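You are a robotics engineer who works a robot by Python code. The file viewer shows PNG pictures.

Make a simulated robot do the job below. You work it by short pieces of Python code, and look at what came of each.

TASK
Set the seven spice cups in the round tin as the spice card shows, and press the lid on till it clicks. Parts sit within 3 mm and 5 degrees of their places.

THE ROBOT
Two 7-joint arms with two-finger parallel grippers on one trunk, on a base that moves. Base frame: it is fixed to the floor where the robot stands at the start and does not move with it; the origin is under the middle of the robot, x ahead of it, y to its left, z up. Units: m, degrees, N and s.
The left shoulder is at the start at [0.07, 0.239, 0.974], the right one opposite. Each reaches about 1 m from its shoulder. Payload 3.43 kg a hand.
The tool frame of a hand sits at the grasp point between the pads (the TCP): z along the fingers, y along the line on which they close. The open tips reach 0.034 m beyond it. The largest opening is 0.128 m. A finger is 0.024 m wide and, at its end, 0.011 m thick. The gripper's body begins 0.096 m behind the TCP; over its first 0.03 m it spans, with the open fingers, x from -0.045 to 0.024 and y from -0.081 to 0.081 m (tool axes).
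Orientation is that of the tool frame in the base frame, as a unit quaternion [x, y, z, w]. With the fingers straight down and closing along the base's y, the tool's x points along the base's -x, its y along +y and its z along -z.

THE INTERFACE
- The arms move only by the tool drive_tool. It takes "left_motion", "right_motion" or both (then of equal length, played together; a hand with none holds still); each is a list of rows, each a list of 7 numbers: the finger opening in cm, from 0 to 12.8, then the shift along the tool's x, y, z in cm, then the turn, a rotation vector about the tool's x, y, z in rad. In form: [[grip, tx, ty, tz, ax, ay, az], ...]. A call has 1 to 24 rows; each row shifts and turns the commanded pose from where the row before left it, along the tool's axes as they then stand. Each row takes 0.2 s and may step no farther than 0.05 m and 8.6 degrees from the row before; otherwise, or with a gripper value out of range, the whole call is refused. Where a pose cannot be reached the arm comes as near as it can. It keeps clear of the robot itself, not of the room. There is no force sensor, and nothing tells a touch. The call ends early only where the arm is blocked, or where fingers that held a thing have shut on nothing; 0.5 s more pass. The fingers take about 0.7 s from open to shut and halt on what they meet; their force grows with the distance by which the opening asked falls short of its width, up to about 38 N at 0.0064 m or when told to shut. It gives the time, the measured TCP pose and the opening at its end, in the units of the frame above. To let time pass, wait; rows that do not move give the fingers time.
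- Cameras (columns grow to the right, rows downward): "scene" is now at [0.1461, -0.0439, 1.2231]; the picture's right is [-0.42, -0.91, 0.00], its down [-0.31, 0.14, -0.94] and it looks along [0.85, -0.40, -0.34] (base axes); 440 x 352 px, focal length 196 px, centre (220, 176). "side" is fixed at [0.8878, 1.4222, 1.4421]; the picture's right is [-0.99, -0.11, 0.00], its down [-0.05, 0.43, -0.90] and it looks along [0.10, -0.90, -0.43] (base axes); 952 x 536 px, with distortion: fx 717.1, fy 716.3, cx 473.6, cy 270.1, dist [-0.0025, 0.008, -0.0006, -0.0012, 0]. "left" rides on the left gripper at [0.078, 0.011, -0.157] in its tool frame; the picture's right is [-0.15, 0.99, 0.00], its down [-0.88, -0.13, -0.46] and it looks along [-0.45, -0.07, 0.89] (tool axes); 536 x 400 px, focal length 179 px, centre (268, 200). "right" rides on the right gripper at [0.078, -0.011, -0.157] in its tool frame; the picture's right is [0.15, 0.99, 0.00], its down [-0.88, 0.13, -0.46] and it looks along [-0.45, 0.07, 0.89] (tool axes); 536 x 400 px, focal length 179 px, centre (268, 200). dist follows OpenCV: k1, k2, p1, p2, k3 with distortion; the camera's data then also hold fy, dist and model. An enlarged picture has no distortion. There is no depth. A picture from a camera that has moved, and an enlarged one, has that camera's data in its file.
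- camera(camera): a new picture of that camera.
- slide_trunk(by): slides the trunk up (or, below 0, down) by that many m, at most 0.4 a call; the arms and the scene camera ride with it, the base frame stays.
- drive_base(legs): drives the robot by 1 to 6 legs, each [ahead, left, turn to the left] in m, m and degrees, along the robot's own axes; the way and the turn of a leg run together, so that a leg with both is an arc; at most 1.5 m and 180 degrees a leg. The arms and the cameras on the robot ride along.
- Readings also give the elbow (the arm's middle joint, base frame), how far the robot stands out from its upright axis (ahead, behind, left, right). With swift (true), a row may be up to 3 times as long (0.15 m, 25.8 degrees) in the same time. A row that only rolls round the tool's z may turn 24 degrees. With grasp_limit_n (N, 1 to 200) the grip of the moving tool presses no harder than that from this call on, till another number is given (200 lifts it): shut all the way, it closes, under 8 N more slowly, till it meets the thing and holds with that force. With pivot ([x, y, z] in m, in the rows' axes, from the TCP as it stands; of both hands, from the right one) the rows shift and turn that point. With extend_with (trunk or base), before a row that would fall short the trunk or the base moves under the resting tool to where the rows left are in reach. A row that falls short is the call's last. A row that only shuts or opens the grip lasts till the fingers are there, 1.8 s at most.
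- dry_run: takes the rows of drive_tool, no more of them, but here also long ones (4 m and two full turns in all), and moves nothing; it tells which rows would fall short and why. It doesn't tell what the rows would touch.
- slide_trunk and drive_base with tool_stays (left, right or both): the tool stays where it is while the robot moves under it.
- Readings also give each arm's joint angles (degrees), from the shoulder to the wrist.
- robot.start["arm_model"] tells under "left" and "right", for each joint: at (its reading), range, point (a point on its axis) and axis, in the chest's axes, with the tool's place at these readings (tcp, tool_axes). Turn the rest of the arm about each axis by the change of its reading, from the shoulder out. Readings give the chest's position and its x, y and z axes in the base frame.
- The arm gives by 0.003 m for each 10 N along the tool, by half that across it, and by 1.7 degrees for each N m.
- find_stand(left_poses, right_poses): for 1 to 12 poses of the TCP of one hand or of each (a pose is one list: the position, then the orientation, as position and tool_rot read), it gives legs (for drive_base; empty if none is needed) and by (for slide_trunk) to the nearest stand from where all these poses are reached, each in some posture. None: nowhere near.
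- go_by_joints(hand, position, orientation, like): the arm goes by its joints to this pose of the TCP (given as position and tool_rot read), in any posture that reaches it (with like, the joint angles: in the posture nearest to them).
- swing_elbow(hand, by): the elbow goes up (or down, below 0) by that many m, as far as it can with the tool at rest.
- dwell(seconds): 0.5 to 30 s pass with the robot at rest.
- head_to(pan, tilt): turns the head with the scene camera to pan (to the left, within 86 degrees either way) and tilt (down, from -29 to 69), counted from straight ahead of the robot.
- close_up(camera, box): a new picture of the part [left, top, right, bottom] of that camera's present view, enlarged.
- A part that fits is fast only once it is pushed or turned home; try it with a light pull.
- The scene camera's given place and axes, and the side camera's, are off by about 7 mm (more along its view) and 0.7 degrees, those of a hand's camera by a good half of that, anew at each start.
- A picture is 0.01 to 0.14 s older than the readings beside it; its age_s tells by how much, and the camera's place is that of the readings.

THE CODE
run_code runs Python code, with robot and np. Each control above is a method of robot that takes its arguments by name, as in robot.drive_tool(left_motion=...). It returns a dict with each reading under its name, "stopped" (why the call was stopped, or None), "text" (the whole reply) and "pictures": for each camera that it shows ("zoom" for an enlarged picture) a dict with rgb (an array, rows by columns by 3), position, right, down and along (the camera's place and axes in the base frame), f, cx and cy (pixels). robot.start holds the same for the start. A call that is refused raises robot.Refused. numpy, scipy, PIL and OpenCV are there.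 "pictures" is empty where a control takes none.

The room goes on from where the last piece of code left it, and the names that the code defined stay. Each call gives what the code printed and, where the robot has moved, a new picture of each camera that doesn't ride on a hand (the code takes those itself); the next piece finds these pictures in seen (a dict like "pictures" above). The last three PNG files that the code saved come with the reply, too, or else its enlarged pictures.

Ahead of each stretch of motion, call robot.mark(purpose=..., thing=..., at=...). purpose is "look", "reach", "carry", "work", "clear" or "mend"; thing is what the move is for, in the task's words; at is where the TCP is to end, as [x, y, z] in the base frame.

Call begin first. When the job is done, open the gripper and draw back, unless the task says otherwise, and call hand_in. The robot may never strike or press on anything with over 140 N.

Request:
begin()

```text
The code runs in /workdir/runs/start0.
time_s: 0.0
left_position: [0.5111, 0.1082, 1.0195]
left_tool_rot: [0.0, 1.0, 0.0, 0.0]
left_gripper_width: 0.1281
left_joint angles: [108.9, 27.1, -69.9, 102.1, 114.3, -113.2, 83.1]
left_elbow: [0.4389, 0.4062, 1.1127]
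right_position: [0.4956, -0.3442, 0.9858]
right_tool_rot: [0.001, 1.0, 0.001, 0.0]
right_gripper_width: 0.1282
right_joint angles: [109.6, 57.2, -74.9, 109.5, -67.8, 115.2, -121.1]
right_elbow: [0.3095, -0.5821, 1.0676]
trunk travel left (down, up): [-0.454, 0.486]
robot x, y, heading: [0.0005, -0.0022, -0.0]
stands out: [0.556, 0.299, 0.483, 0.663]
chest position: [0.0033, -0.001, 0.9757]
chest axes: [[1.0, 0.0, -0.0039], [0.0, 1.0, 0.0009], [0.0039, -0.0009, 1.0]]
head pan, tilt: [-25.0, 19.7]
at 0 s; pictures: scene, side
```

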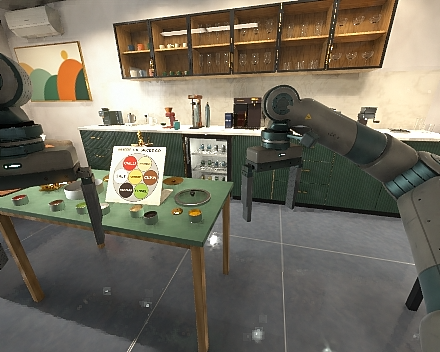

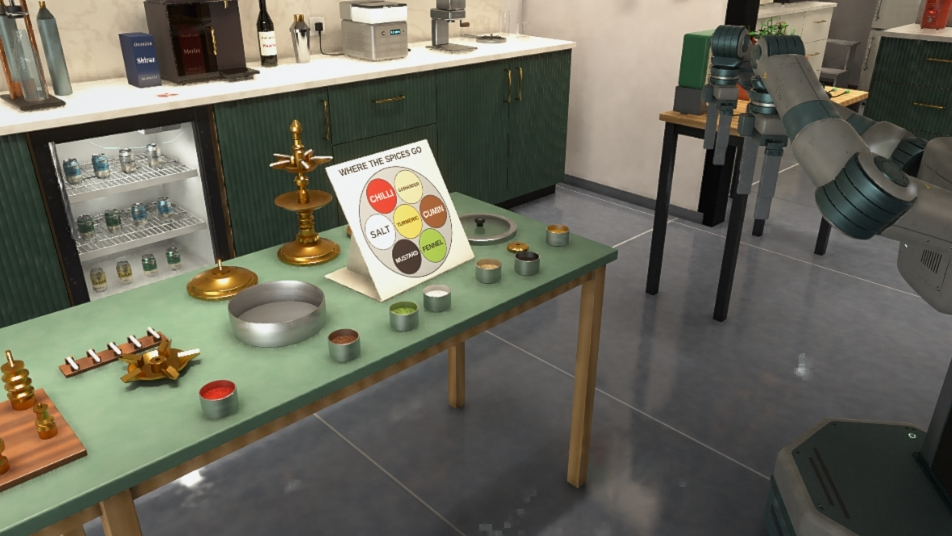

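```python
import json
print({k:v for k,v in robot.start.items() if k not in ('pictures','text')})
for k,p in robot.start['pictures'].items():
    print(k,{a:b for a,b in p.items() if a!='rgb'})
from PIL import Image
def save(p,name): Image.fromarray(np.asarray(p['rgb']).astype(np.uint8)).save(name)
z1=robot.close_up(camera='side',box=[310,130,490,310])['pictures']['zoom']; save(z1,'z1.png')
z2=robot.close_up(camera='side',box=[440,190,620,300])['pictures']['zoom']; save(z2,'z2.png')
z3=robot.close_up(camera='side',box=[180,260,460,430])['pictures']['zoom']; save(z3,'z3.png')
print({a:b for a,b in z1.items() if a!='rgb'}, z1['rgb'].shape)
```

```text
{'stopped': None, 'time_s': 0.0, 'left_position': [0.5111, 0.1082, 1.0195], 'left_tool_rot': [0.0, 1.0, 0.0, 0.0], 'left_gripper_width': 0.1281, 'left_joint angles': [108.9, 27.1, -69.9, 102.1, 114.3, -113.2, 83.1], 'left_elbow': [0.4389, 0.4062, 1.1127], 'right_position': [0.4956, -0.3442, 0.9858], 'right_tool_rot': [0.001, 1.0, 0.001, 0.0], 'right_gripper_width': 0.1282, 'right_joint angles': [109.6, 57.2, -74.9, 109.5, -67.8, 115.2, -121.1], 'right_elbow': [0.3095, -0.5821, 1.0676], 'trunk travel left (down, up)': [-0.454, 0.486], 'robot x, y, heading': [0.0005, -0.0022, -0.0], 'stands out': [0.556, 0.299, 0.483, 0.663], 'chest position': [0.0033, -0.001, 0.9757], 'chest axes': [[1.0, 0.0, -0.0039], [0.0, 1.0, 0.0009], [0.0039, -0.0009, 1.0]], 'head pan, tilt': [-25.0, 19.7], 'arm_model': {'left': {'at': [108.95, 27.11, -69.87, 102.12, 114.25, -113.15, 83.09], 'range': [[-66.0, 170.0], [-23.0, 147.0], [-147.0, 147.0], [2.0, 144.0], [-164.0, 164.0], [-115.0, 115.0], [-172.0, 172.0]], 'point': [[0.0662, 0.1642, 0.0005], [0.0662, 0.2403, 0.0004], [0.1743, 0.2989, 0.0379], [0.4359, 0.4084, 0.1407], [0.4764, 0.319, 0.1957], [0.5011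, 0.1102, 0.286], [0.5015, 0.1101, 0.231]], 'axis': [[0.0, -1.0, 0.0009], [-0.3284, 0.0009, 0.9445], [-0.8407, -0.456, -0.2919], [0.4565, -0.3072, -0.835], [-0.1082, 0.9124, -0.3948], [-0.9927, -0.1205, -0.0065], [-0.0066, 0.001, 1.0]], 'slides': [False, False, False, False, False, False, False], 'tcp': [0.5027, 0.1099, 0.0501], 'tool_axes': [[-1.0, -0.0002, -0.0066], [-0.0002, 1.0, -0.001], [0.0066, -0.001, -1.0]]}, 'right': {'at': [109.6, 57.16, -74.88, 109.51, -67.75, 115.2, -121.1], 'range': [[-66.0, 170.0], [-23.0, 147.0], [-147.0, 147.0], [2.0, 144.0], [-164.0, 164.0], [-115.0, 115.0], [-172.0, 172.0]], 'point': [[0.0662, -0.1624, 0.0008], [0.0662, -0.2385, 0.0008], [0.1318, -0.3465, 0.0246], [0.3068, -0.5813, 0.0969], [0.38, -0.518, 0.1544], [0.4865, -0.3408, 0.2525], [0.4869, -0.3408, 0.1975]], 'axis': [[0.0, -1.0, 0.0009], [0.3391, -0.0009, -0.9408], [0.5101, -0.84, 0.1847], [-0.5336, -0.1407, 0.834], [0.4655, 0.7744, 0.4285], [-0.8556, 0.5177, -0.0061], [0.0067, -0.0006, -1.0]], 'slides': [False, False, False, False, False, False, False], 'tcp': [0.4881, -0.3409, 0.0165], 'tool_axes': [[-1.0, 0.0013, -0.0067], [0.0013, 1.0, -0.0006], [0.0067, -0.0006, -1.0]]}}}
scene {'position': array([ 0.1461, -0.0439,  1.2231]), 'right': array([-4.234e-01, -9.060e-01,  8.000e-04]), 'down': array([-0.3089,  0.1435, -0.9402]), 'along': array([ 0.8516, -0.3983, -0.3407]), 'f': 196.5, 'cx': 220.0, 'cy': 176.0, 'age_s': 0.032}
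right {'position': array([ 0.4177, -0.3548,  1.1418]), 'right': array([-0.1443,  0.9895,  0.0016]), 'down': array([0.8814, 0.1279, 0.4548]), 'along': array([ 0.4499,  0.067 , -0.8906]), 'f': 178.7, 'cx': 268.0, 'cy': 200.0, 'age_s': 0.043}
left {'position': array([0.4328, 0.1193, 1.1771]), 'right': array([1.458e-01, 9.893e-01, 5.000e-04]), 'down': array([ 0.8812, -0.1302,  0.4545]), 'along': array([ 0.4497, -0.0659, -0.8907]), 'f': 178.7, 'cx': 268.0, 'cy': 200.0, 'age_s': 0.03}
side {'position': array([0.8878, 1.4222, 1.4421]), 'right': array([-0.9937, -0.1125,  0.    ]), 'down': array([-0.0486,  0.4293, -0.9019]), 'along': array([ 0.1014, -0.8961, -0.432 ]), 'f': 717.1, 'cx': 473.6, 'cy': 270.1, 'fy': 716.3, 'dist': array([-0.0025,  0.008 , -0.0006, -0.0012,  0.    ]), 'model': 'radial', 'age_s': 0.017}
{'position': array([0.8878, 1.4222, 1.4421]), 'right': array([-0.9937, -0.1125,  0.    ]), 'down': array([-0.0486,  0.4293, -0.9019]), 'along': array([ 0.1014, -0.8961, -0.432 ]), 'f': 2135.4, 'cx': 695.0, 'cy': 417.5, 'age_s': 0.017} (537, 952, 3)
at 0 s; pictures: z1.png, z2.png, z3.png
```

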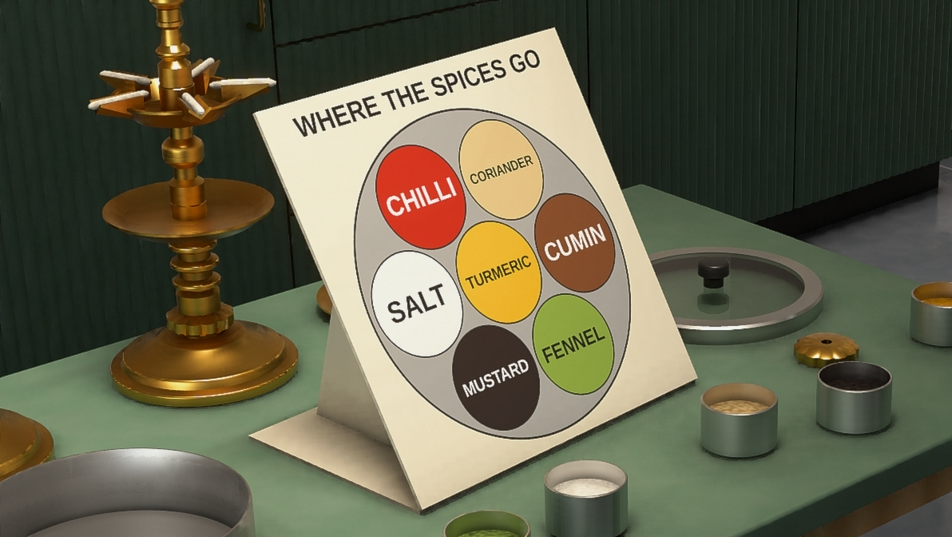

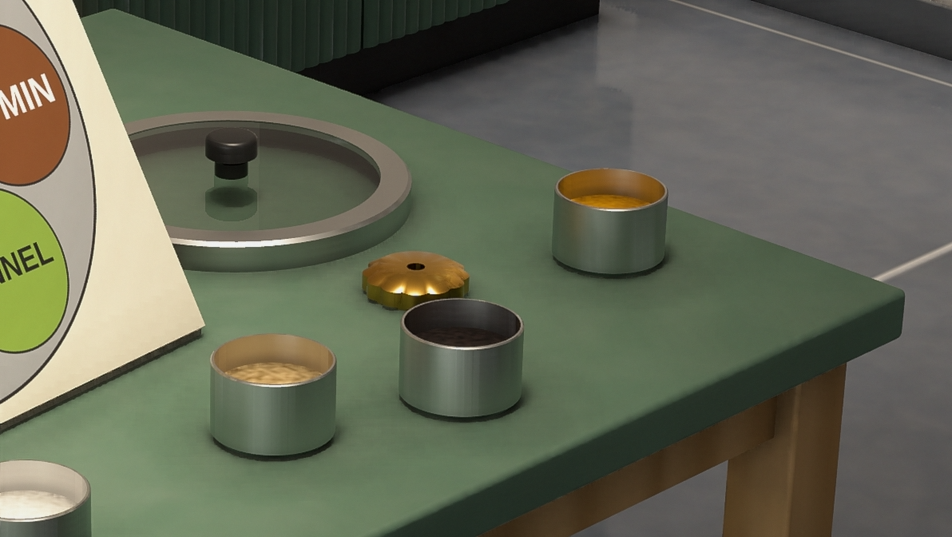

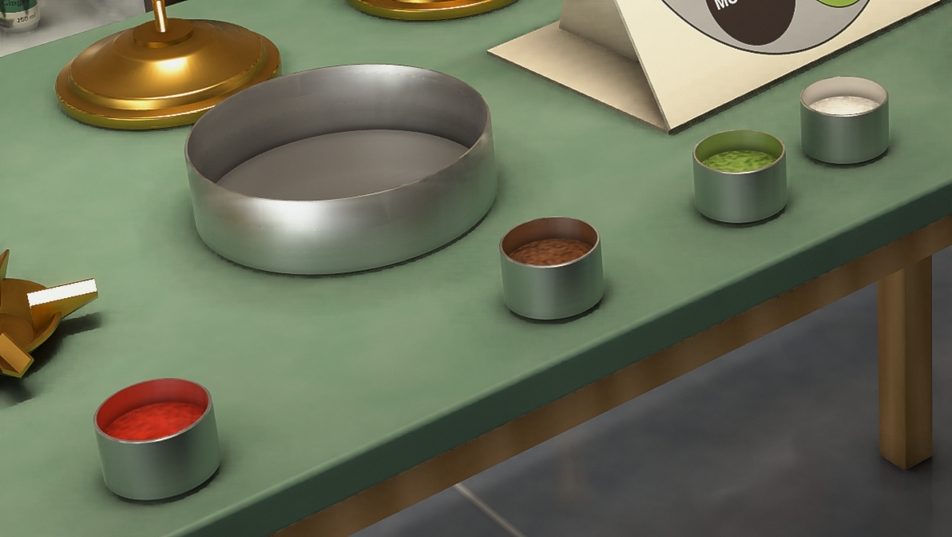

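```python
s1=robot.close_up(camera='scene',box=[0,140,120,236])['pictures']['zoom']; save(s1,'s1.png')
s2=robot.close_up(camera='scene',box=[100,140,240,252])['pictures']['zoom']; save(s2,'s2.png')
print({a:b for a,b in s1.items() if a!='rgb'}, s1['rgb'].shape)
print({a:b for a,b in s2.items() if a!='rgb'}, s2['rgb'].shape)
a=np.hstack([robot.start['pictures']['left']['rgb'],robot.start['pictures']['right']['rgb']]);Image.fromarray(a).save('h.png')
```

```text
{'position': array([ 0.1461, -0.0439,  1.2231]), 'right': array([-4.234e-01, -9.060e-01,  8.000e-04]), 'down': array([-0.3089,  0.1435, -0.9402]), 'along': array([ 0.8516, -0.3983, -0.3407]), 'f': 720.7, 'cx': 806.7, 'cy': 132.0, 'age_s': 0.032} (352, 440, 3)
{'position': array([ 0.1461, -0.0439,  1.2231]), 'right': array([-4.234e-01, -9.060e-01,  8.000e-04]), 'down': array([-0.3089,  0.1435, -0.9402]), 'along': array([ 0.8516, -0.3983, -0.3407]), 'f': 617.7, 'cx': 377.1, 'cy': 113.1, 'age_s': 0.032} (352, 440, 3)
at 0 s; pictures: s1.png, s2.png, h.png
```

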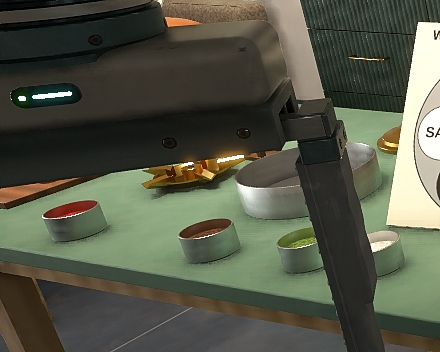

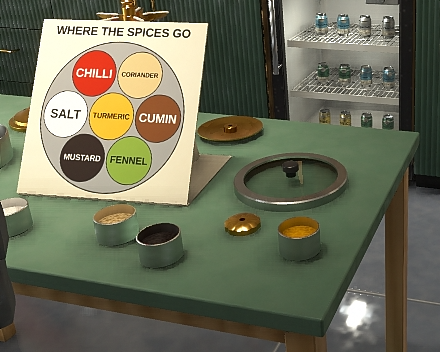

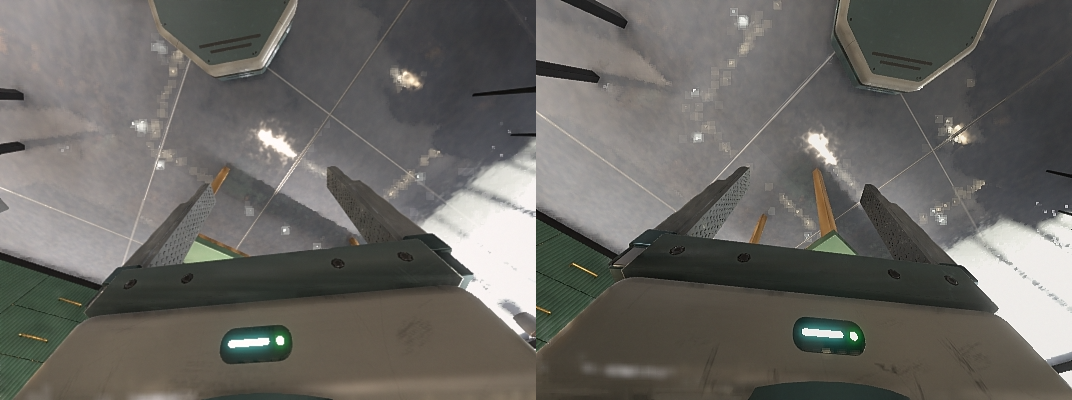

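```python
def ray(p,u,v):
    d=p['along']+p['right']*(u-p['cx'])/p['f']+p['down']*(v-p['cy'])/p.get('fy',p['f'])
    return np.array(p['position'],float), d/np.linalg.norm(d)
def proj(p,X):
    X=np.atleast_2d(X)-p['position']; z=X@p['along']
    return np.stack([p['cx']+p['f']*(X@p['right'])/z, p['cy']+p.get('fy',p['f'])*(X@p['down'])/z],-1)
def tri(*rs):
    A=np.zeros((3,3));b=np.zeros(3)
    for o,d in rs:
        M=np.eye(3)-np.outer(d,d);A+=M;b+=M@o
    X=np.linalg.solve(A,b)
    return X,[round(float(np.linalg.norm(np.cross(X-o,d))),4) for o,d in rs]
def onz(p,u,v,z):
    o,d=ray(p,u,v); return o+d*(z-o[2])/d[2]
np.set_printoptions(precision=4,suppress=True)
print('chilli',tri(ray(z3,154,410),ray(s1,70,209)))
print('cumin',tri(ray(z3,550,242),ray(s1,206,229)))
print('fennel',tri(ray(z3,740,151),ray(s1,303,238)))
print('cori',tri(ray(z2,273,359),ray(s2,114,214)))
print('must',tri(ray(z2,462,323),ray(s2,158,234)))
print('turm',tri(ray(z2,611,189),ray(s2,298,227)))
print('knob',tri(ray(z2,231,137),ray(s2,290,163)))
print('corner',tri(ray(z2,904,290),ray(s2,324,322)))
print('corner far',tri(ray(z2,115,9),ray(s2,417,132)))
print('cardBR',tri(ray(z1,696,380),ray(s2,188,205)))
print('cardBL',tri(ray(z1,421,510),ray(s2,17,191)))
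print('cardTL',tri(ray(z1,254,111),ray(s2,43,19)))
print('cardTR',tri(ray(z1,555,28),ray(s2,208,19)))
print('gold hole',tri(ray(z2,415,267),ray(s2,242,219)))
print('tin',tri(ray(z3,339,133),ray(s1,306,166)))
```

```text
chilli (array([1.4106, 0.5085, 0.7701]), [0.0065, 0.0065])
cumin (array([1.2558, 0.3189, 0.769 ]), [0.0076, 0.0076])
fennel (array([1.1682, 0.1974, 0.7698]), [0.0084, 0.0084])
cori (array([ 1.0228, -0.0303,  0.7703]), [0.0105, 0.0105])
must (array([ 0.9385, -0.0814,  0.7698]), [0.0107, 0.0107])
turm (array([ 0.8705, -0.2594,  0.7706]), [0.0126, 0.0126])
knob (array([ 1.072 , -0.3112,  0.7725]), [0.0146, 0.0146])
corner (array([ 0.7202, -0.2408,  0.7273]), [0.011, 0.011])
corner far (array([ 1.1754, -0.6128,  0.7383]), [0.0175, 0.0175])
cardBR (array([ 1.0681, -0.1383,  0.736 ]), [0.0124, 0.0124])
cardBL (array([1.2355, 0.1128, 0.739 ]), [0.0112, 0.0112])
cardTL (array([1.3548, 0.0334, 1.0019]), [0.0092, 0.0092])
cardTR (array([ 1.1868, -0.2171,  1.0048]), [0.0157, 0.0157])
gold hole (array([ 0.9674, -0.2023,  0.7469]), [0.0127, 0.0127])
tin (array([1.4154, 0.2262, 0.7826]), [0.0078, 0.0078])
at 0 s; pictures: none, as the robot has not moved
```

```python
def zoom(cam,u,v,k=6):
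    W,H={'side':(952,536),'scene':(440,352),'left':(536,400),'right':(536,400)}[cam]
    w,h=W/k,H/k
    u=min(max(u,w/2),W-w/2); v=min(max(v,h/2),H-h/2)
    return robot.close_up(camera=cam,box=[float(u-w/2),float(v-h/2),float(u+w/2),float(v+h/2)])['pictures']['zoom']
S={}
for n,(u,v) in dict(tin=(290,315),chilli=(220,398),mid=(385,322),right=(515,250)).items():
    S[n]=zoom('side',u,v)
save(S['tin'],'a.png');save(S['chilli'],'b.png');save(S['right'],'c.png')
print(S['tin']['f'])
```

```text
4303.5
at 0 s; pictures: a.png, b.png, c.png
```

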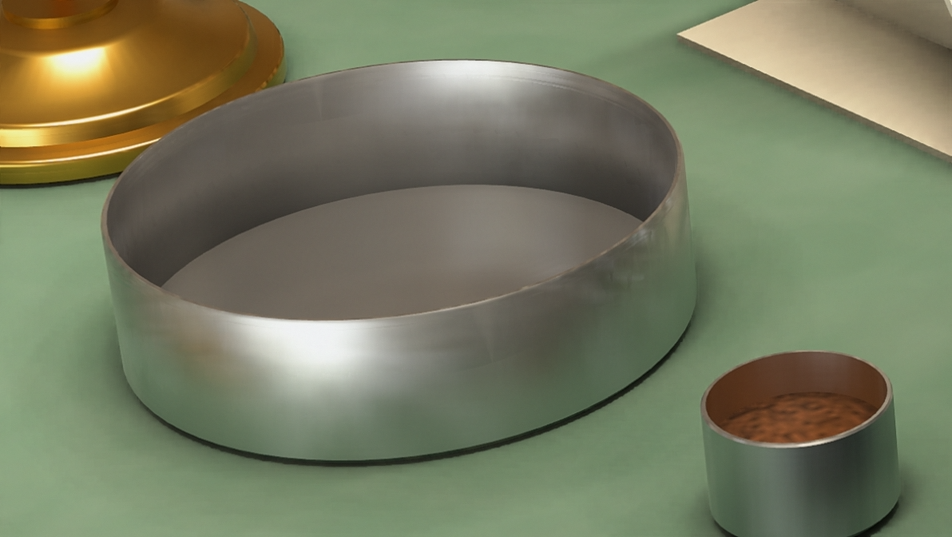

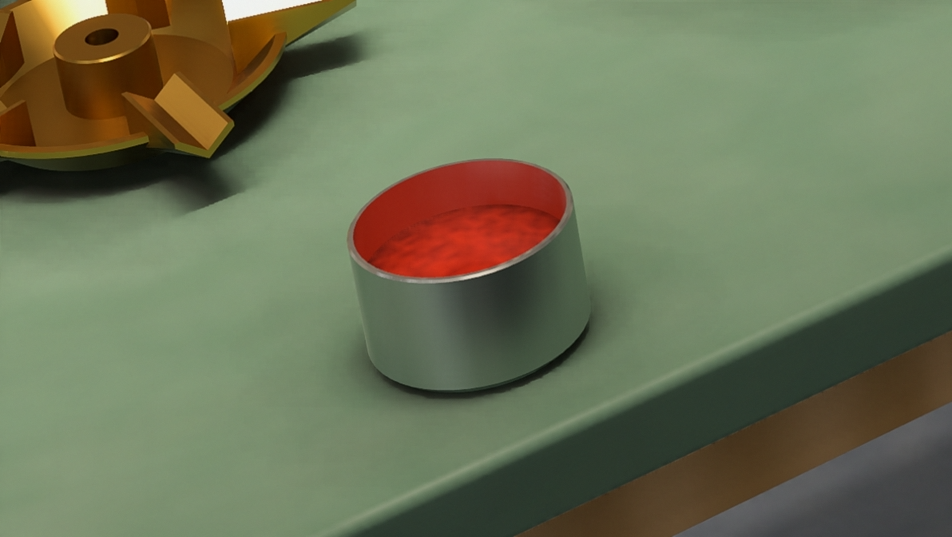

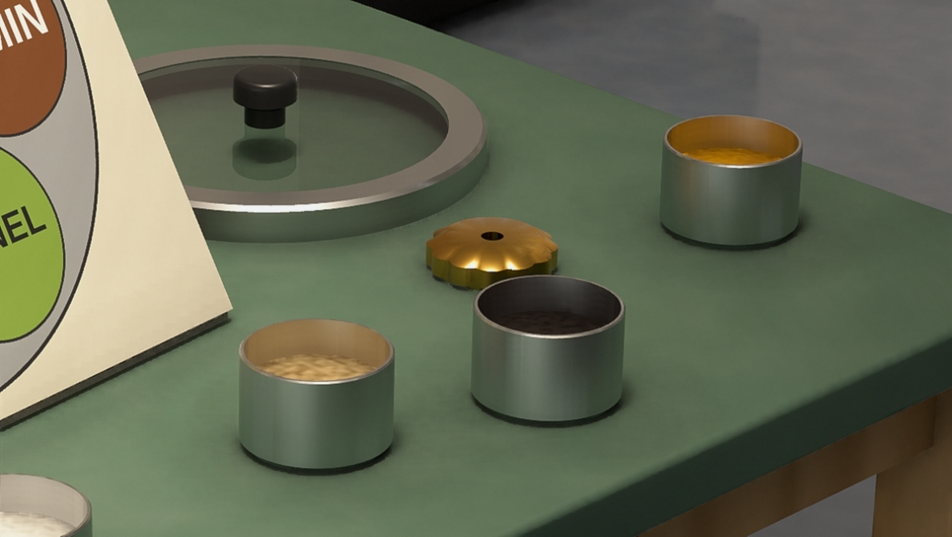

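```python
from scipy.optimize import least_squares
from scipy.spatial.transform import Rotation as Rot
def fitc(p,pts,z):
    P=np.array([onz(p,u,v,z)[:2] for u,v in pts])
    r=least_squares(lambda x:np.linalg.norm(P-x[:2],axis=1)-x[2],[*P.mean(0),0.05])
    return r.x, np.abs(r.fun).max()
def fitz(p,pts,c,r,z0):
    f=lambda z:[np.linalg.norm(onz(p,u,v,z[0])[:2]-c)-r for u,v in pts]
    return least_squares(f,[z0]).x[0]
x,e=fitc(S['tin'],[(101,225),(125,268),(200,305),(320,322),(450,309),(580,273),(660,213),(685,160),(650,100),(560,67),(450,59),(320,75),(200,113),(130,165)],0.783);print('tin',x,e)
print('bottom',fitz(S['tin'],[(350,465),(500,444),(200,443)],x[:2],x[2]-0.001,0.73),'floor',fitz(S['tin'],[(470,184),(300,210),(600,203)],x[:2],x[2]-0.002,0.73))
x,e=fitc(S['chilli'],[(347,240),(370,272),(430,283),(500,272),(555,238),(574,200),(550,169),(490,158),(420,171),(370,199)],0.77);print('chilli',x,e)
print('bottom',fitz(S['chilli'],[(450,393),(520,380)],x[:2],x[2]-0.001,0.73),'spice',fitz(S['chilli'],[(490,205),(430,216)],x[:2],x[2]-0.0015,0.75))
x,e=fitc(S['right'],[(239,351),(270,377),(317,383),(365,376),(395,350),(365,326),(317,319),(270,326)],0.77);print('cori',x,e)
print('bottom',fitz(S['right'],[(317,472)],x[:2],x[2]-0.001,0.73),'spice',fitz(S['right'],[(317,355)],x[:2],x[2]-0.0015,0.75))
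x,e=fitc(S['right'],[(130,62),(200,48),(270,44),(350,51),(430,74),(488,128),(450,175),(370,203),(280,212),(190,209)],0.747);print('lid',x,e)
print('bottom',fitz(S['right'],[(280,242)],x[:2],x[2],0.73))
d=np.dot(np.array([1.072,-0.311,0.77])-S['right']['position'],S['right']['along']);print('knob d',64*d/4303,'stem',41*d/4303, 'mm/px',d/4303)
sd=robot.start['pictures']['side']
for uv in [(617,249),(460,192),(300,397),(0,533)]: print(uv,onz(sd,*uv,0.73))
print(onz(S['chilli'],340,530,0.73),onz(S['chilli'],950,252,0.73))
```

```text
tin [1.408  0.2359 0.0916] 0.0020467613917011657
bottom 0.7314381069770761 floor 0.7347255591816445
chilli [1.4041 0.5178 0.0291] 0.0006696203192200975
bottom 0.7339194308766547 spice 0.7558601937383566
cori [ 1.0164 -0.008   0.0282] 0.0006171654032588562
bottom 0.7335952766262583 spice 0.7556942163235939
lid [ 1.0649 -0.282   0.0957] 0.0010620420741141445
bottom 0.7339157383229357
knob d 0.027696332419242388 stem 0.017742962956077156 mm/px 0.0004327551940506623
(617, 249) [ 0.7194 -0.2134  0.73  ]
(460, 192) [ 1.1557 -0.5856  0.73  ]
(300, 397) [1.2889 0.4682 0.73  ]
(0, 533) [1.5783 0.8023 0.73  ]
[1.4067 0.5979 0.73  ] [1.2916 0.4636 0.73  ]
at 0 s; pictures: none, as the robot has not moved
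```

```python
F={}
F['side']=zoom('side',725,135)
F['side2']=zoom('side',750,190)
F['sc']=zoom('scene',268,195,5)
F['sc2']=zoom('scene',95,225,6)
save(F['side'],'a.png');save(F['side2'],'b.png')
Image.fromarray(np.hstack([F['sc']['rgb'],F['sc2']['rgb']])).resize((1760,704),Image.LANCZOS).save('c.png')
```

```text
at 0 s; pictures: a.png, b.png, c.png
```

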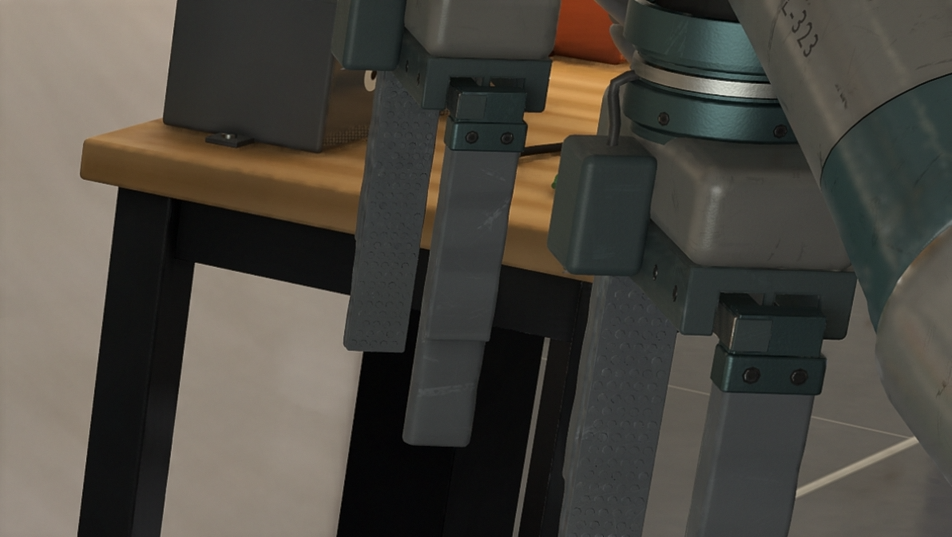

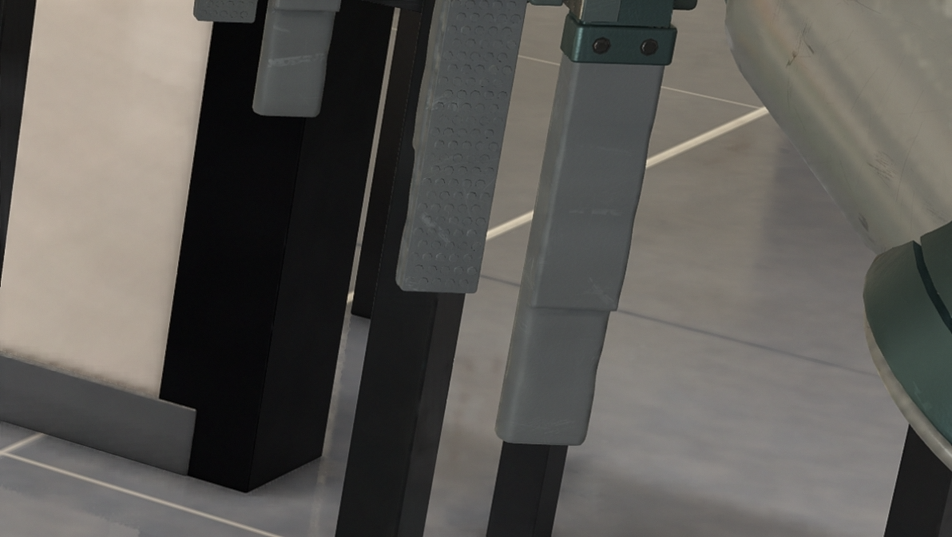

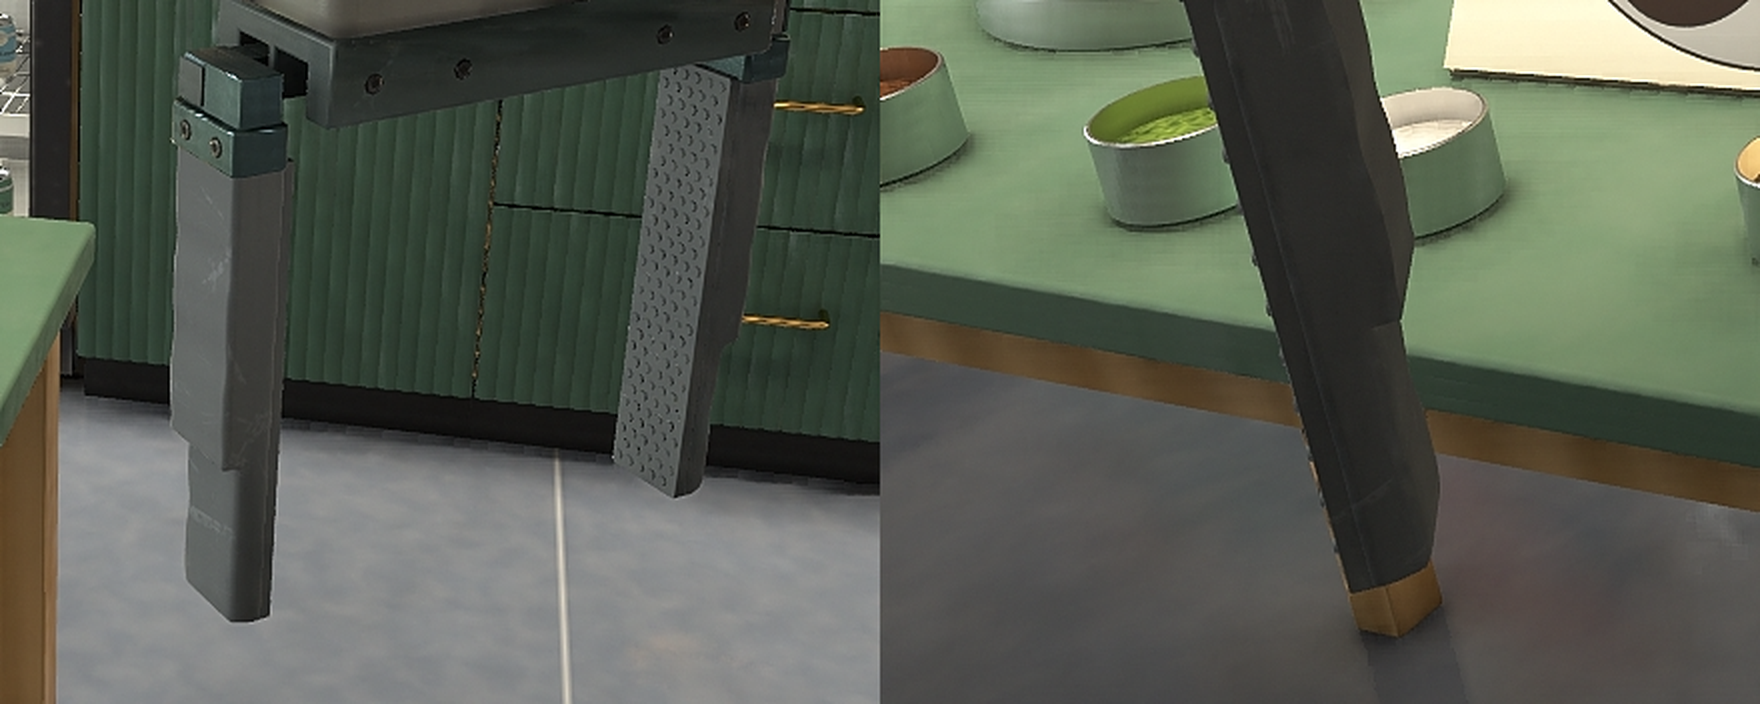

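```python
F['l1']=zoom('left',185,215,5);F['l2']=zoom('left',355,195,5)
F['r1']=zoom('right',185,195,5);F['r2']=zoom('right',355,215,5)
def grid(ps,name,nc=2,sc=1):
    ims=[np.asarray(p['rgb'] if isinstance(p,dict) else p) for p in ps]
    h=max(i.shape[0] for i in ims);w=max(i.shape[1] for i in ims)
    nr=-(-len(ims)//nc);A=np.zeros((h*nr,w*nc,3),np.uint8)
    for k,i in enumerate(ims):A[k//nc*h:k//nc*h+i.shape[0],k%nc*w:k%nc*w+i.shape[1]]=i
    im=Image.fromarray(A)
    if sc!=1: im=im.resize((int(im.width*sc),int(im.height*sc)),Image.LANCZOS)
    im.save(name)
grid([F['l1'],F['l2'],F['r1'],F['r2']],'a.png')
p=F['sc2']
for u,v in [(1350,592),(1365,590),(1428,562),(1440,490),(1402,322),(1414,245),(1338,515),(1322,520)]:
    o,d=ray(p,(u-880)/2,v/2);X=o+d*(0.5111-0.012-o[0])/d[0];print(u,v,X-np.array([0.5111,0.1082,1.0195]))
```

```text
1350 592 [-0.012  -0.0761 -0.0317]
1365 590 [-0.012 -0.078 -0.032]
1428 562 [-0.012  -0.0866 -0.0299]
1440 490 [-0.012  -0.0903 -0.0181]
1402 322 [-0.012  -0.0905  0.011 ]
1414 245 [-0.012  -0.0941  0.0229]
1338 515 [-0.012  -0.0771 -0.0183]
1322 520 [-0.012  -0.075  -0.0185]
at 0 s; pictures: a.png
```

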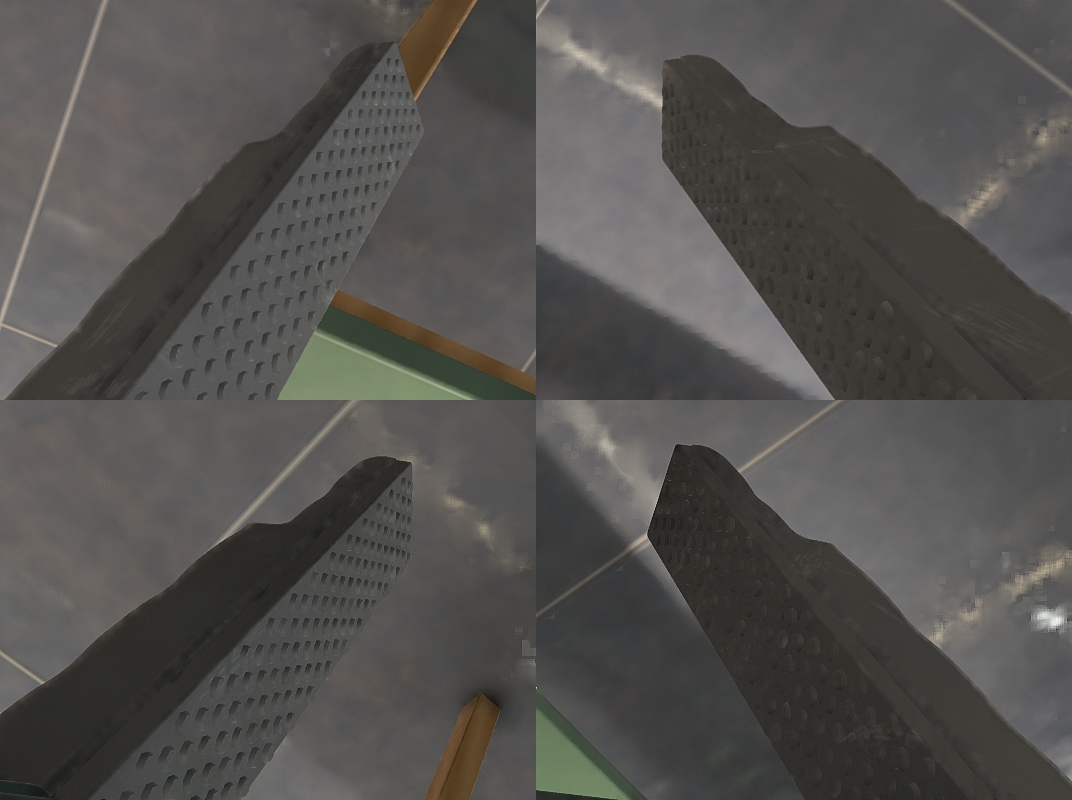

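```python
AM=robot.start['arm_model']
def fk(h,q):
    m=AM[h];R=np.eye(3);t=np.zeros(3);pts=[]
    for i in range(7):
        a=np.array(m['axis'][i]);a=a/np.linalg.norm(a);p=np.array(m['point'][i])
        pts.append(R@p+t)
        Ri=Rot.from_rotvec(a*np.radians(q[i]-m['at'][i])).as_matrix()
        t=t+R@(p-Ri@p);R=R@Ri
    return R@np.array(m['tcp'])+t,R@np.array(m['tool_axes']).T,np.array(pts)
def Rdown(yaw): return Rot.from_euler('z',yaw,degrees=True).as_matrix()@np.diag([-1.,1,-1])
def ik(h,P,R,q0=None):
    m=AM[h];lo,hi=np.array(m['range']).T
    q0=np.clip(m['at'] if q0 is None else q0,lo+3.1,hi-3.1)
    def f(q):
        p,r,_=fk(h,q)
        return np.r_[(p-P)*1000,Rot.from_matrix(r@R.T).as_rotvec()*300,(q-q0)*0.01]
    r=least_squares(f,q0,bounds=(lo+3,hi-3))
    return r.x,np.linalg.norm(r.fun[:6])
C0=np.array([0.72,-0.222]);HD=-40.3
U=np.array([np.cos(np.radians(HD)),np.sin(np.radians(HD))]);V=np.array([-U[1],U[0]])
obj=dict(chilli=[1.406,0.514],cumin=[1.252,0.326],fennel=[1.165,0.206],salt=list(onz(z3,844,96,0.77)[:2]),coriander=[1.018,-0.016],mustard=[0.935,-0.067],turmeric=[0.867,-0.243],lid=[1.067,-0.292],tin=[1.41,0.232])
for n,p in obj.items(): print(n,np.round([(p-C0)@U,(p-C0)@V],3))
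for (su,sv,cz) in [(-0.36,0.63,1.05),(-0.36,0.63,1.15),(-0.33,0.63,1.15)]:
    print(su,sv,cz)
    for h,ns in [('left',['chilli','cumin','fennel','salt','tin']),('right',['salt','coriander','mustard','turmeric','lid','tin'])]:
        for n in ns:
            p=np.array(obj[n])-C0
            for z in (0.79,0.90):
                q,e=ik(h,np.array([p@U-su,p@V-sv,z-cz]),Rdown(0))
                print('  ',h,n,z,np.round(q),round(e,1),fk(h,q)[2][3]+[su,sv,cz])
```

```text
chilli [0.047 1.005]
cumin [0.051 0.762]
fennel [0.063 0.614]
salt [0.068 0.522]
coriander [0.094 0.35 ]
mustard [0.064 0.257]
turmeric [0.126 0.079]
lid [0.31  0.171]
tin [0.233 0.793]
-0.36 0.63 1.05
   left chilli 0.79 [ 83.  75. -87. 134.  86. -89.  59.] 0.0 [-0.1543  1.2764  1.0356]
   left chilli 0.9 [  93.   74.  -77.  133.  101. -101.   60.] 0.0 [-0.1459  1.2735  1.0652]
   left cumin 0.79 [ 80.  36. -83. 135.  85. -96.  98.] 0.0 [0.0658 1.0982 0.9927]
   left cumin 0.9 [ 92.  36. -76. 134. 102. -99.  99.] 0.0 [0.0724 1.0938 1.0739]
   left fennel 0.79 [ 82.  14. -86. 121.  85. -95. 106.] 0.0 [0.126  0.9452 0.9977]
   left fennel 0.9 [ 94.  14. -80. 120.  99. -98. 107.] 0.0 [0.1282 0.9423 1.0867]
   left salt 0.79 [ 84.   2. -88. 109.  85. -93. 107.] 0.0 [0.1336 0.8534 1.0094]
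   left salt 0.9 [ 95.   2. -82. 108.  98. -96. 107.] 0.0 [0.1331 0.8514 1.0955]
   left tin 0.79 [ 84.  35. -86. 103.  86. -92.  67.] 0.0 [0.0734 1.0907 1.0164]
   left tin 0.9 [  92.   34.  -80.  102.   94. -101.   68.] 0.0 [0.0772 1.086  1.072 ]
   right salt 0.79 [ 82.  33. -86. 131. -95.  94. -82.] 0.0 [0.0801 0.1848 1.005 ]
   right salt 0.9 [ 97.  33. -82. 130. -78.  95. -82.] 0.0 [0.0803 0.186  1.1004]
   right coriander 0.79 [  84.   59.  -87.  130.  -94.   90. -109.] 0.0 [-0.0454  0.0417  1.0267]
   right coriander 0.9 [  95.   58.  -82.  129.  -79.   98. -108.] 0.0 [-0.0416  0.0449  1.0811]
   right mustard 0.79 [  86.   74.  -90.  132.  -93.   88. -122.] 0.0 [-0.1424 -0.0105  1.0403]
   right mustard 0.9 [  97.   73.  -82.  130.  -79.  100. -122.] 0.0 [-0.137  -0.0079  1.0743]
   right turmeric 0.79 [  88.   81.  -92.  105.  -91.   87. -156.] 0.0 [-0.1949 -0.0266  1.0471]
   right turmeric 0.9 [  97.   80.  -85.  103.  -86.  101. -156.] 0.0 [-0.1887 -0.0248  1.0672]
   right lid 0.79 [  87.   53.  -89.   77.  -91.   88. -157.] 0.0 [-0.0118  0.0676  1.0373]
   right lid 0.9 [  96.   52.  -87.   75.  -88.   99. -157.] 0.0 [-0.0089  0.0715  1.0833]
   right tin 0.79 [  88.   -6.  -91.   71.  -91.   88. -102.] 0.0 [0.1282 0.471  1.0363]
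   right tin 0.9 [  97.   -7.  -87.   70.  -84.   94. -103.] 0.0 [0.1241 0.4735 1.1076]
-0.36 0.63 1.15
   left chilli 0.79 [ 74.  73. -95. 131.  73. -78.  59.] 0.0 [-0.1459  1.2711  1.1051]
   left chilli 0.9 [ 84.  75. -86. 134.  88. -90.  59.] 0.0 [-0.1544  1.2765  1.1383]
   left cumin 0.79 [ 70.  37. -91. 132.  70. -91.  95.] 0.0 [0.0485 1.1001 1.0295]
   left cumin 0.9 [ 81.  36. -83. 135.  87. -97.  98.] 0.0 [0.0671 1.0979 1.0997]
   left fennel 0.79 [ 73.  15. -93. 118.  72. -92. 103.] 0.0 [0.1098 0.9491 1.026 ]
   left fennel 0.9 [ 83.  14. -86. 121.  86. -96. 107.] 0.0 [0.127  0.9448 1.1055]
   left salt 0.79 [ 75.   2. -94. 106.  74. -90. 104.] 0.0 [0.1204 0.8559 1.0372]
   left salt 0.9 [ 85.   2. -88. 109.  86. -94. 107.] 0.0 [0.1342 0.8531 1.1171]
   left tin 0.79 [ 77.  34. -91. 100.  78. -84.  66.] 0.0 [0.0688 1.0854 1.0675]
   left tin 0.9 [ 85.  35. -85. 103.  86. -93.  68.] 0.0 [0.0739 1.0907 1.1213]
   right salt 0.79 [  71.   33.  -90.  128. -109.   91.  -86.] 0.0 [0.062  0.184  1.0285]
   right salt 0.9 [ 84.  33. -86. 131. -93.  94. -82.] 0.0 [0.0811 0.1849 1.1135]
   right coriander 0.79 [  73.   58.  -92.  127. -106.   83. -110.] 0.0 [-0.0475  0.0471  1.0777]
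   right coriander 0.9 [  85.   59.  -87.  130.  -92.   91. -109.] 0.0 [-0.0451  0.0416  1.1316]
   right mustard 0.79 [  75.   72.  -96.  128. -106.   78. -122.] 0.0 [-0.1341 -0.0049  1.1065]
   right mustard 0.9 [  87.   74.  -89.  132.  -92.   89. -122.] 0.0 [-0.1426 -0.0106  1.1434]
   right turmeric 0.79 [  79.   79.  -97.  102.  -96.   73. -156.] 0.0 [-0.181  -0.0224  1.1259]
   right turmeric 0.9 [  89.   81.  -91.  105.  -91.   88. -156.] 0.0 [-0.1953 -0.0267  1.1488]
   right lid 0.79 [  79.   52.  -91.   73.  -94.   79. -158.] 0.0 [-0.0073  0.0762  1.0948]
   right lid 0.9 [  88.   53.  -89.   77.  -91.   89. -157.] 0.0 [-0.0119  0.0673  1.1414]
   right tin 0.79 [  80.   -7.  -95.   68.  -98.   83. -104.] 0.0 [0.12   0.4771 1.073 ]
   right tin 0.9 [  89.   -6.  -91.   71.  -91.   89. -102.] 0.0 [0.1284 0.4709 1.1428]
-0.33 0.63 1.15
   left chilli 0.79 [ 73.  76. -96. 135.  71. -78.  62.] 0.0 [-0.1346  1.2779  1.1085]
   left chilli 0.9 [ 84.  78. -87. 139.  88. -89.  61.] 0.0 [-0.1451  1.2831  1.1407]
   left cumin 0.79 [ 69.  37. -91. 136.  69. -93.  99.] 0.0 [0.0754 1.0992 1.0196]
   left cumin 0.9 [ 80.  36. -82. 140.  87. -97. 104.] 0.0 [0.0986 1.0944 1.0952]
   left fennel 0.79 [ 72.  14. -93. 122.  71. -93. 108.] 0.0 [0.1378 0.9438 1.0164]
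   left fennel 0.9 [ 83.  13. -86. 126.  86. -96. 112.] 0.0 [0.1578 0.9368 1.1015]
   left salt 0.79 [ 74.   2. -95. 110.  73. -91. 109.] 0.0 [0.148  0.8506 1.0294]
   left salt 0.9 [ 85.   1. -88. 113.  86. -94. 112.] 0.0 [0.1636 0.8456 1.114 ]
   left tin 0.79 [ 76.  36. -91. 106.  77. -85.  70.] 0.0 [0.0907 1.0971 1.0638]
   left tin 0.9 [ 84.  37. -85. 109.  86. -93.  72.] 0.0 [0.0968 1.1017 1.1183]
   right salt 0.79 [  69.   33.  -90.  132. -110.   93.  -81.] 0.0 [0.0886 0.1847 1.0181]
   right salt 0.9 [ 83.  33. -85. 136. -93.  95. -77.] 0.0 [0.1123 0.1879 1.1097]
   right coriander 0.79 [  72.   59.  -92.  132. -108.   83. -106.] 0.0 [-0.0296  0.0391  1.0762]
   right coriander 0.9 [  85.   61.  -87.  135.  -93.   91. -105.] 0.0 [-0.0264  0.0339  1.1314]
   right mustard 0.79 [  75.   74.  -97.  133. -108.   77. -119.] 0.0 [-0.1227 -0.0122  1.1095]
   right mustard 0.9 [  87.   77.  -90.  137.  -92.   89. -120.] 0.0 [-0.1329 -0.0177  1.1449]
   right turmeric 0.79 [  80.   82.  -99.  107.  -97.   72. -155.] 0.0 [-0.1771 -0.0289  1.1309]
   right turmeric 0.9 [  90.   85.  -92.  110.  -91.   88. -155.] 0.0 [-0.1933 -0.0324  1.1497]
   right lid 0.79 [  78.   56.  -92.   81.  -95.   78. -154.] 0.0 [-0.0001  0.0565  1.0975]
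   right lid 0.9 [  87.   57.  -89.   84.  -91.   89. -153.] 0.0 [-0.0052  0.0485  1.1412]
   right tin 0.79 [  79.   -6.  -95.   75. -100.   84.  -99.] 0.0 [0.151  0.4671 1.0683]
   right tin 0.9 [ 88.  -5. -91.  78. -91.  89. -97.] 0.0 [0.1599 0.4623 1.1407]
at 0 s; pictures: none, as the robot has not moved
```

```python
goal=C0-0.38*U+0.63*V; th=np.radians(HD)
Vm=np.array([[np.sin(th),-(1-np.cos(th))],[1-np.cos(th),np.sin(th)]])/th
leg=np.linalg.solve(Vm,goal);print(goal,leg)
at=goal+0.4956*U-0.3442*V
robot.mark(purpose='reach',thing='spice cups on the table',at=[float(at[0]),float(at[1]),1.086])
r=robot.drive_base(legs=[[float(leg[0]),float(leg[1]),HD]]);print(r['text'])
```

```text
[0.8377 0.5043] [0.6255 0.7779]
time_s: 5.0
left_position: [1.2933, 0.2604, 1.0199]
left_tool_rot: [0.344, 0.939, 0.001, -0.002]
left_gripper_width: 0.1281
left_joint angles: [109.0, 27.1, -69.9, 102.1, 114.3, -113.2, 83.1]
left_elbow: [1.432, 0.5339, 1.1136]
right_position: [0.9919, -0.074, 0.9858]
right_tool_rot: [0.345, 0.939, 0.001, -0.001]
right_gripper_width: 0.1282
right_joint angles: [109.6, 57.2, -74.8, 109.5, -67.6, 115.2, -121.0]
right_elbow: [0.695, -0.1384, 1.07]
trunk travel left (down, up): [-0.454, 0.486]
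robot x, y, heading: [0.8314, 0.5068, -40.3]
stands out: [0.557, 0.299, 0.484, 0.662]
chest position: [0.8356, 0.5057, 0.9732]
chest axes: [[0.7631, -0.6463, -0.0047], [0.6463, 0.7631, 0.0], [0.0036, -0.0031, 1.0]]
head pan, tilt: [-25.0, 19.7]
cut short: leg 1
at 5 s; pictures: scene, side
```

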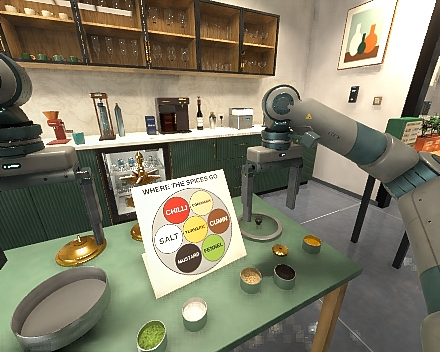

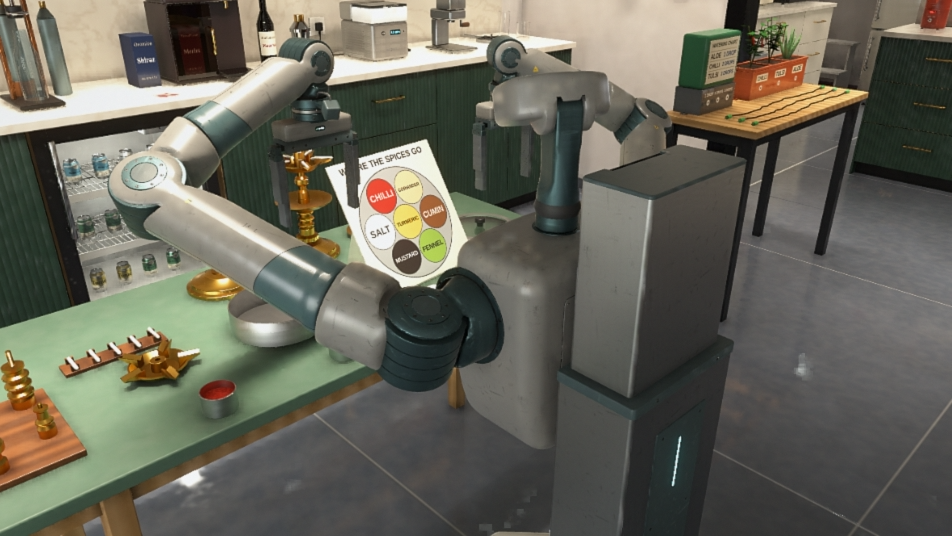

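```python
print({k:v for k,v in r.items() if k not in('pictures','text')})
L=robot.camera(camera='left')['pictures']['left'];Rr=robot.camera(camera='right')['pictures']['right']
grid([L,Rr],'a.png',sc=1.6)
def zat(cam,X,k=6):
    p=robot.camera(camera=cam)['pictures'][cam]
    u,v=proj(p,X)[0];return zoom(cam,u,v,k)
B={}
for n in ['tin','fennel','salt','coriander','mustard','turmeric','lid']:
    B[n]=zat('scene',[*obj[n],0.76],3.5 if n=='tin' else 6)
B['card']=zoom('scene',192,235,2.6)
grid(list(B.values()),'b.png',nc=4)
```

```text
{'stopped': None, 'time_s': 5.0, 'left_position': [1.2933, 0.2604, 1.0199], 'left_tool_rot': [0.344, 0.939, 0.001, -0.002], 'left_gripper_width': 0.1281, 'left_joint angles': [109.0, 27.1, -69.9, 102.1, 114.3, -113.2, 83.1], 'left_elbow': [1.432, 0.5339, 1.1136], 'right_position': [0.9919, -0.074, 0.9858], 'right_tool_rot': [0.345, 0.939, 0.001, -0.001], 'right_gripper_width': 0.1282, 'right_joint angles': [109.6, 57.2, -74.8, 109.5, -67.6, 115.2, -121.0], 'right_elbow': [0.695, -0.1384, 1.07], 'trunk travel left (down, up)': [-0.454, 0.486], 'robot x, y, heading': [0.8314, 0.5068, -40.3], 'stands out': [0.557, 0.299, 0.484, 0.662], 'chest position': [0.8356, 0.5057, 0.9732], 'chest axes': [[0.7631, -0.6463, -0.0047], [0.6463, 0.7631, 0.0], [0.0036, -0.0031, 1.0]], 'head pan, tilt': [-25.0, 19.7], 'cut short': 'leg 1'}
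at 5 s; pictures: a.png, b.png
```

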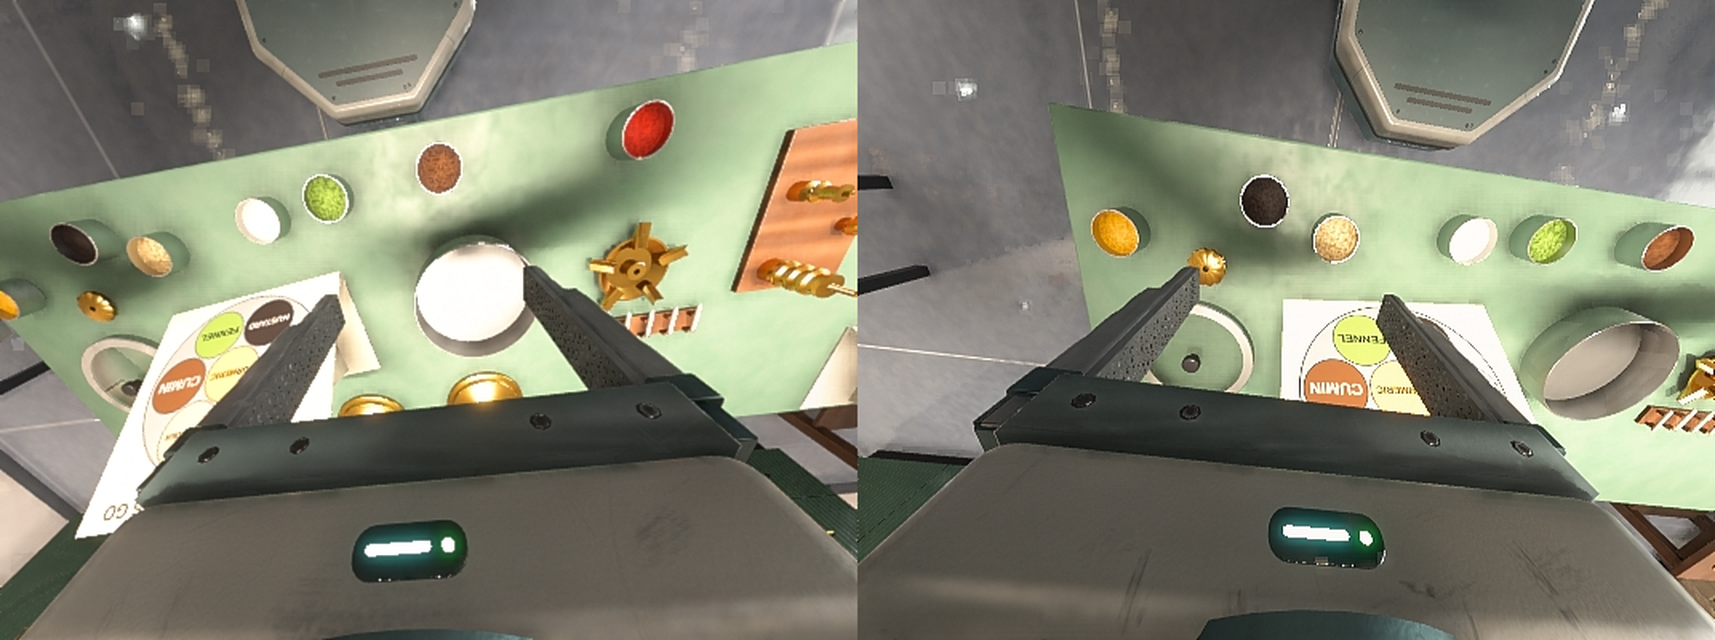

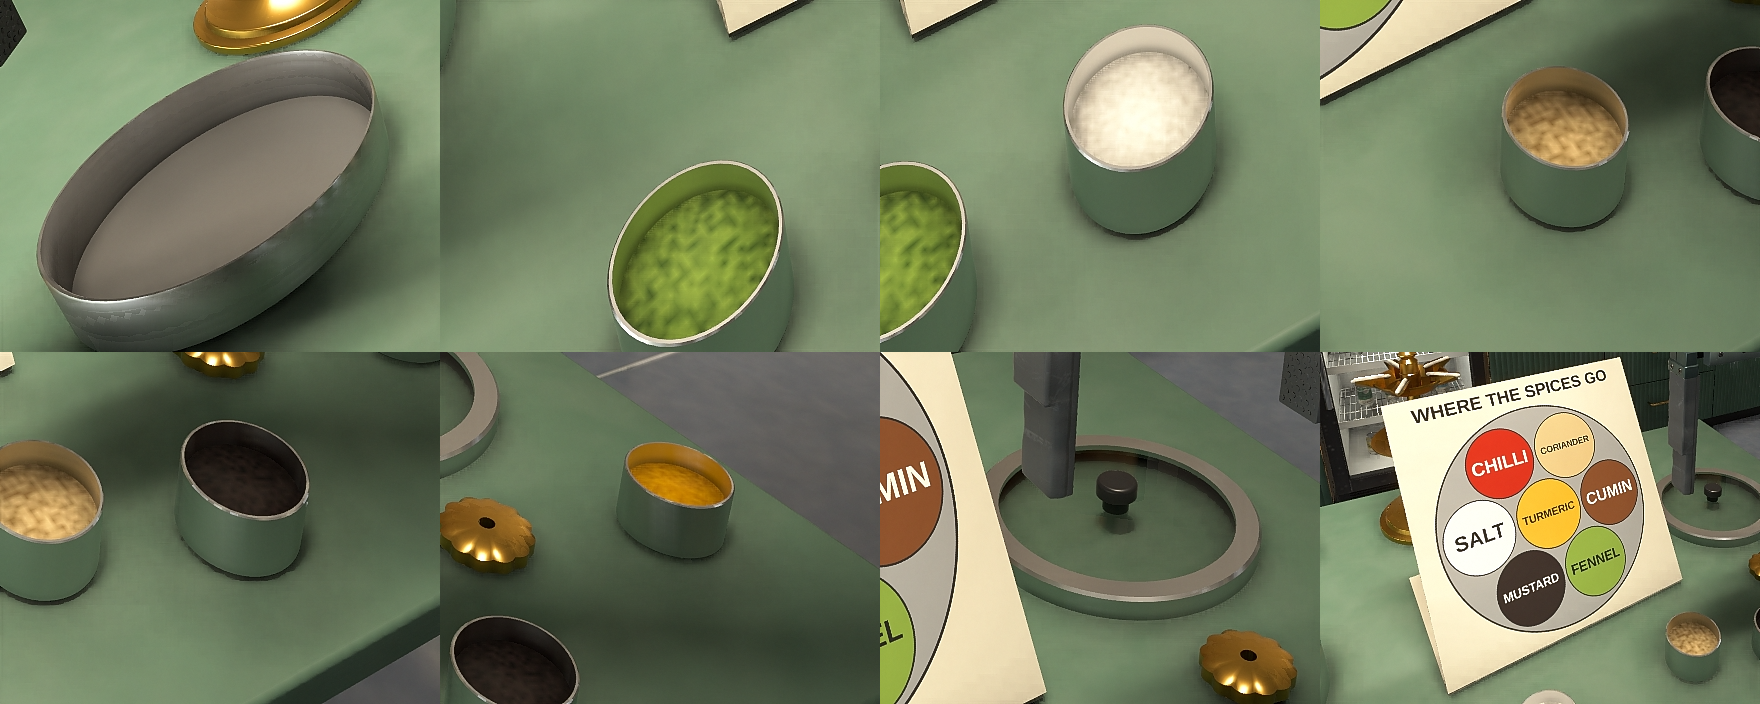

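```python
PICS=[]
def add(cam,name,p,tag): 
    PICS.append(dict(cam=cam,name=name,p=p,tag=tag));return PICS[-1]
for n in ['tin','fennel','salt','coriander','mustard','turmeric','lid']: add('scene',n,B[n],'B')
add('side','tin',S['tin'],'S');add('side','cumin',S['tin'],'S');add('side','chilli',S['chilli'],'S')
for n in ['coriander','mustard','turmeric']: add('side',n,S['right'],'S')
for n in ['fennel','salt']: add('side',n,S['mid'],'S')
new=[]
for n in ['tin','chilli','cumin','fennel','salt','coriander','mustard']:
    new.append(add('left',n,zat('left',[*obj[n],0.77],4.5 if n=='tin' else 6),'B'))
for n in ['tin','cumin','fennel','salt','coriander','mustard','turmeric','lid']:
    new.append(add('right',n,zat('right',[*obj[n],0.77],4.5 if n in('tin','lid') else 6),'B'))
grid([e['p'] for e in new],'a.png',nc=4,sc=0.9)
```

```text
at 5 s; pictures: a.png
```

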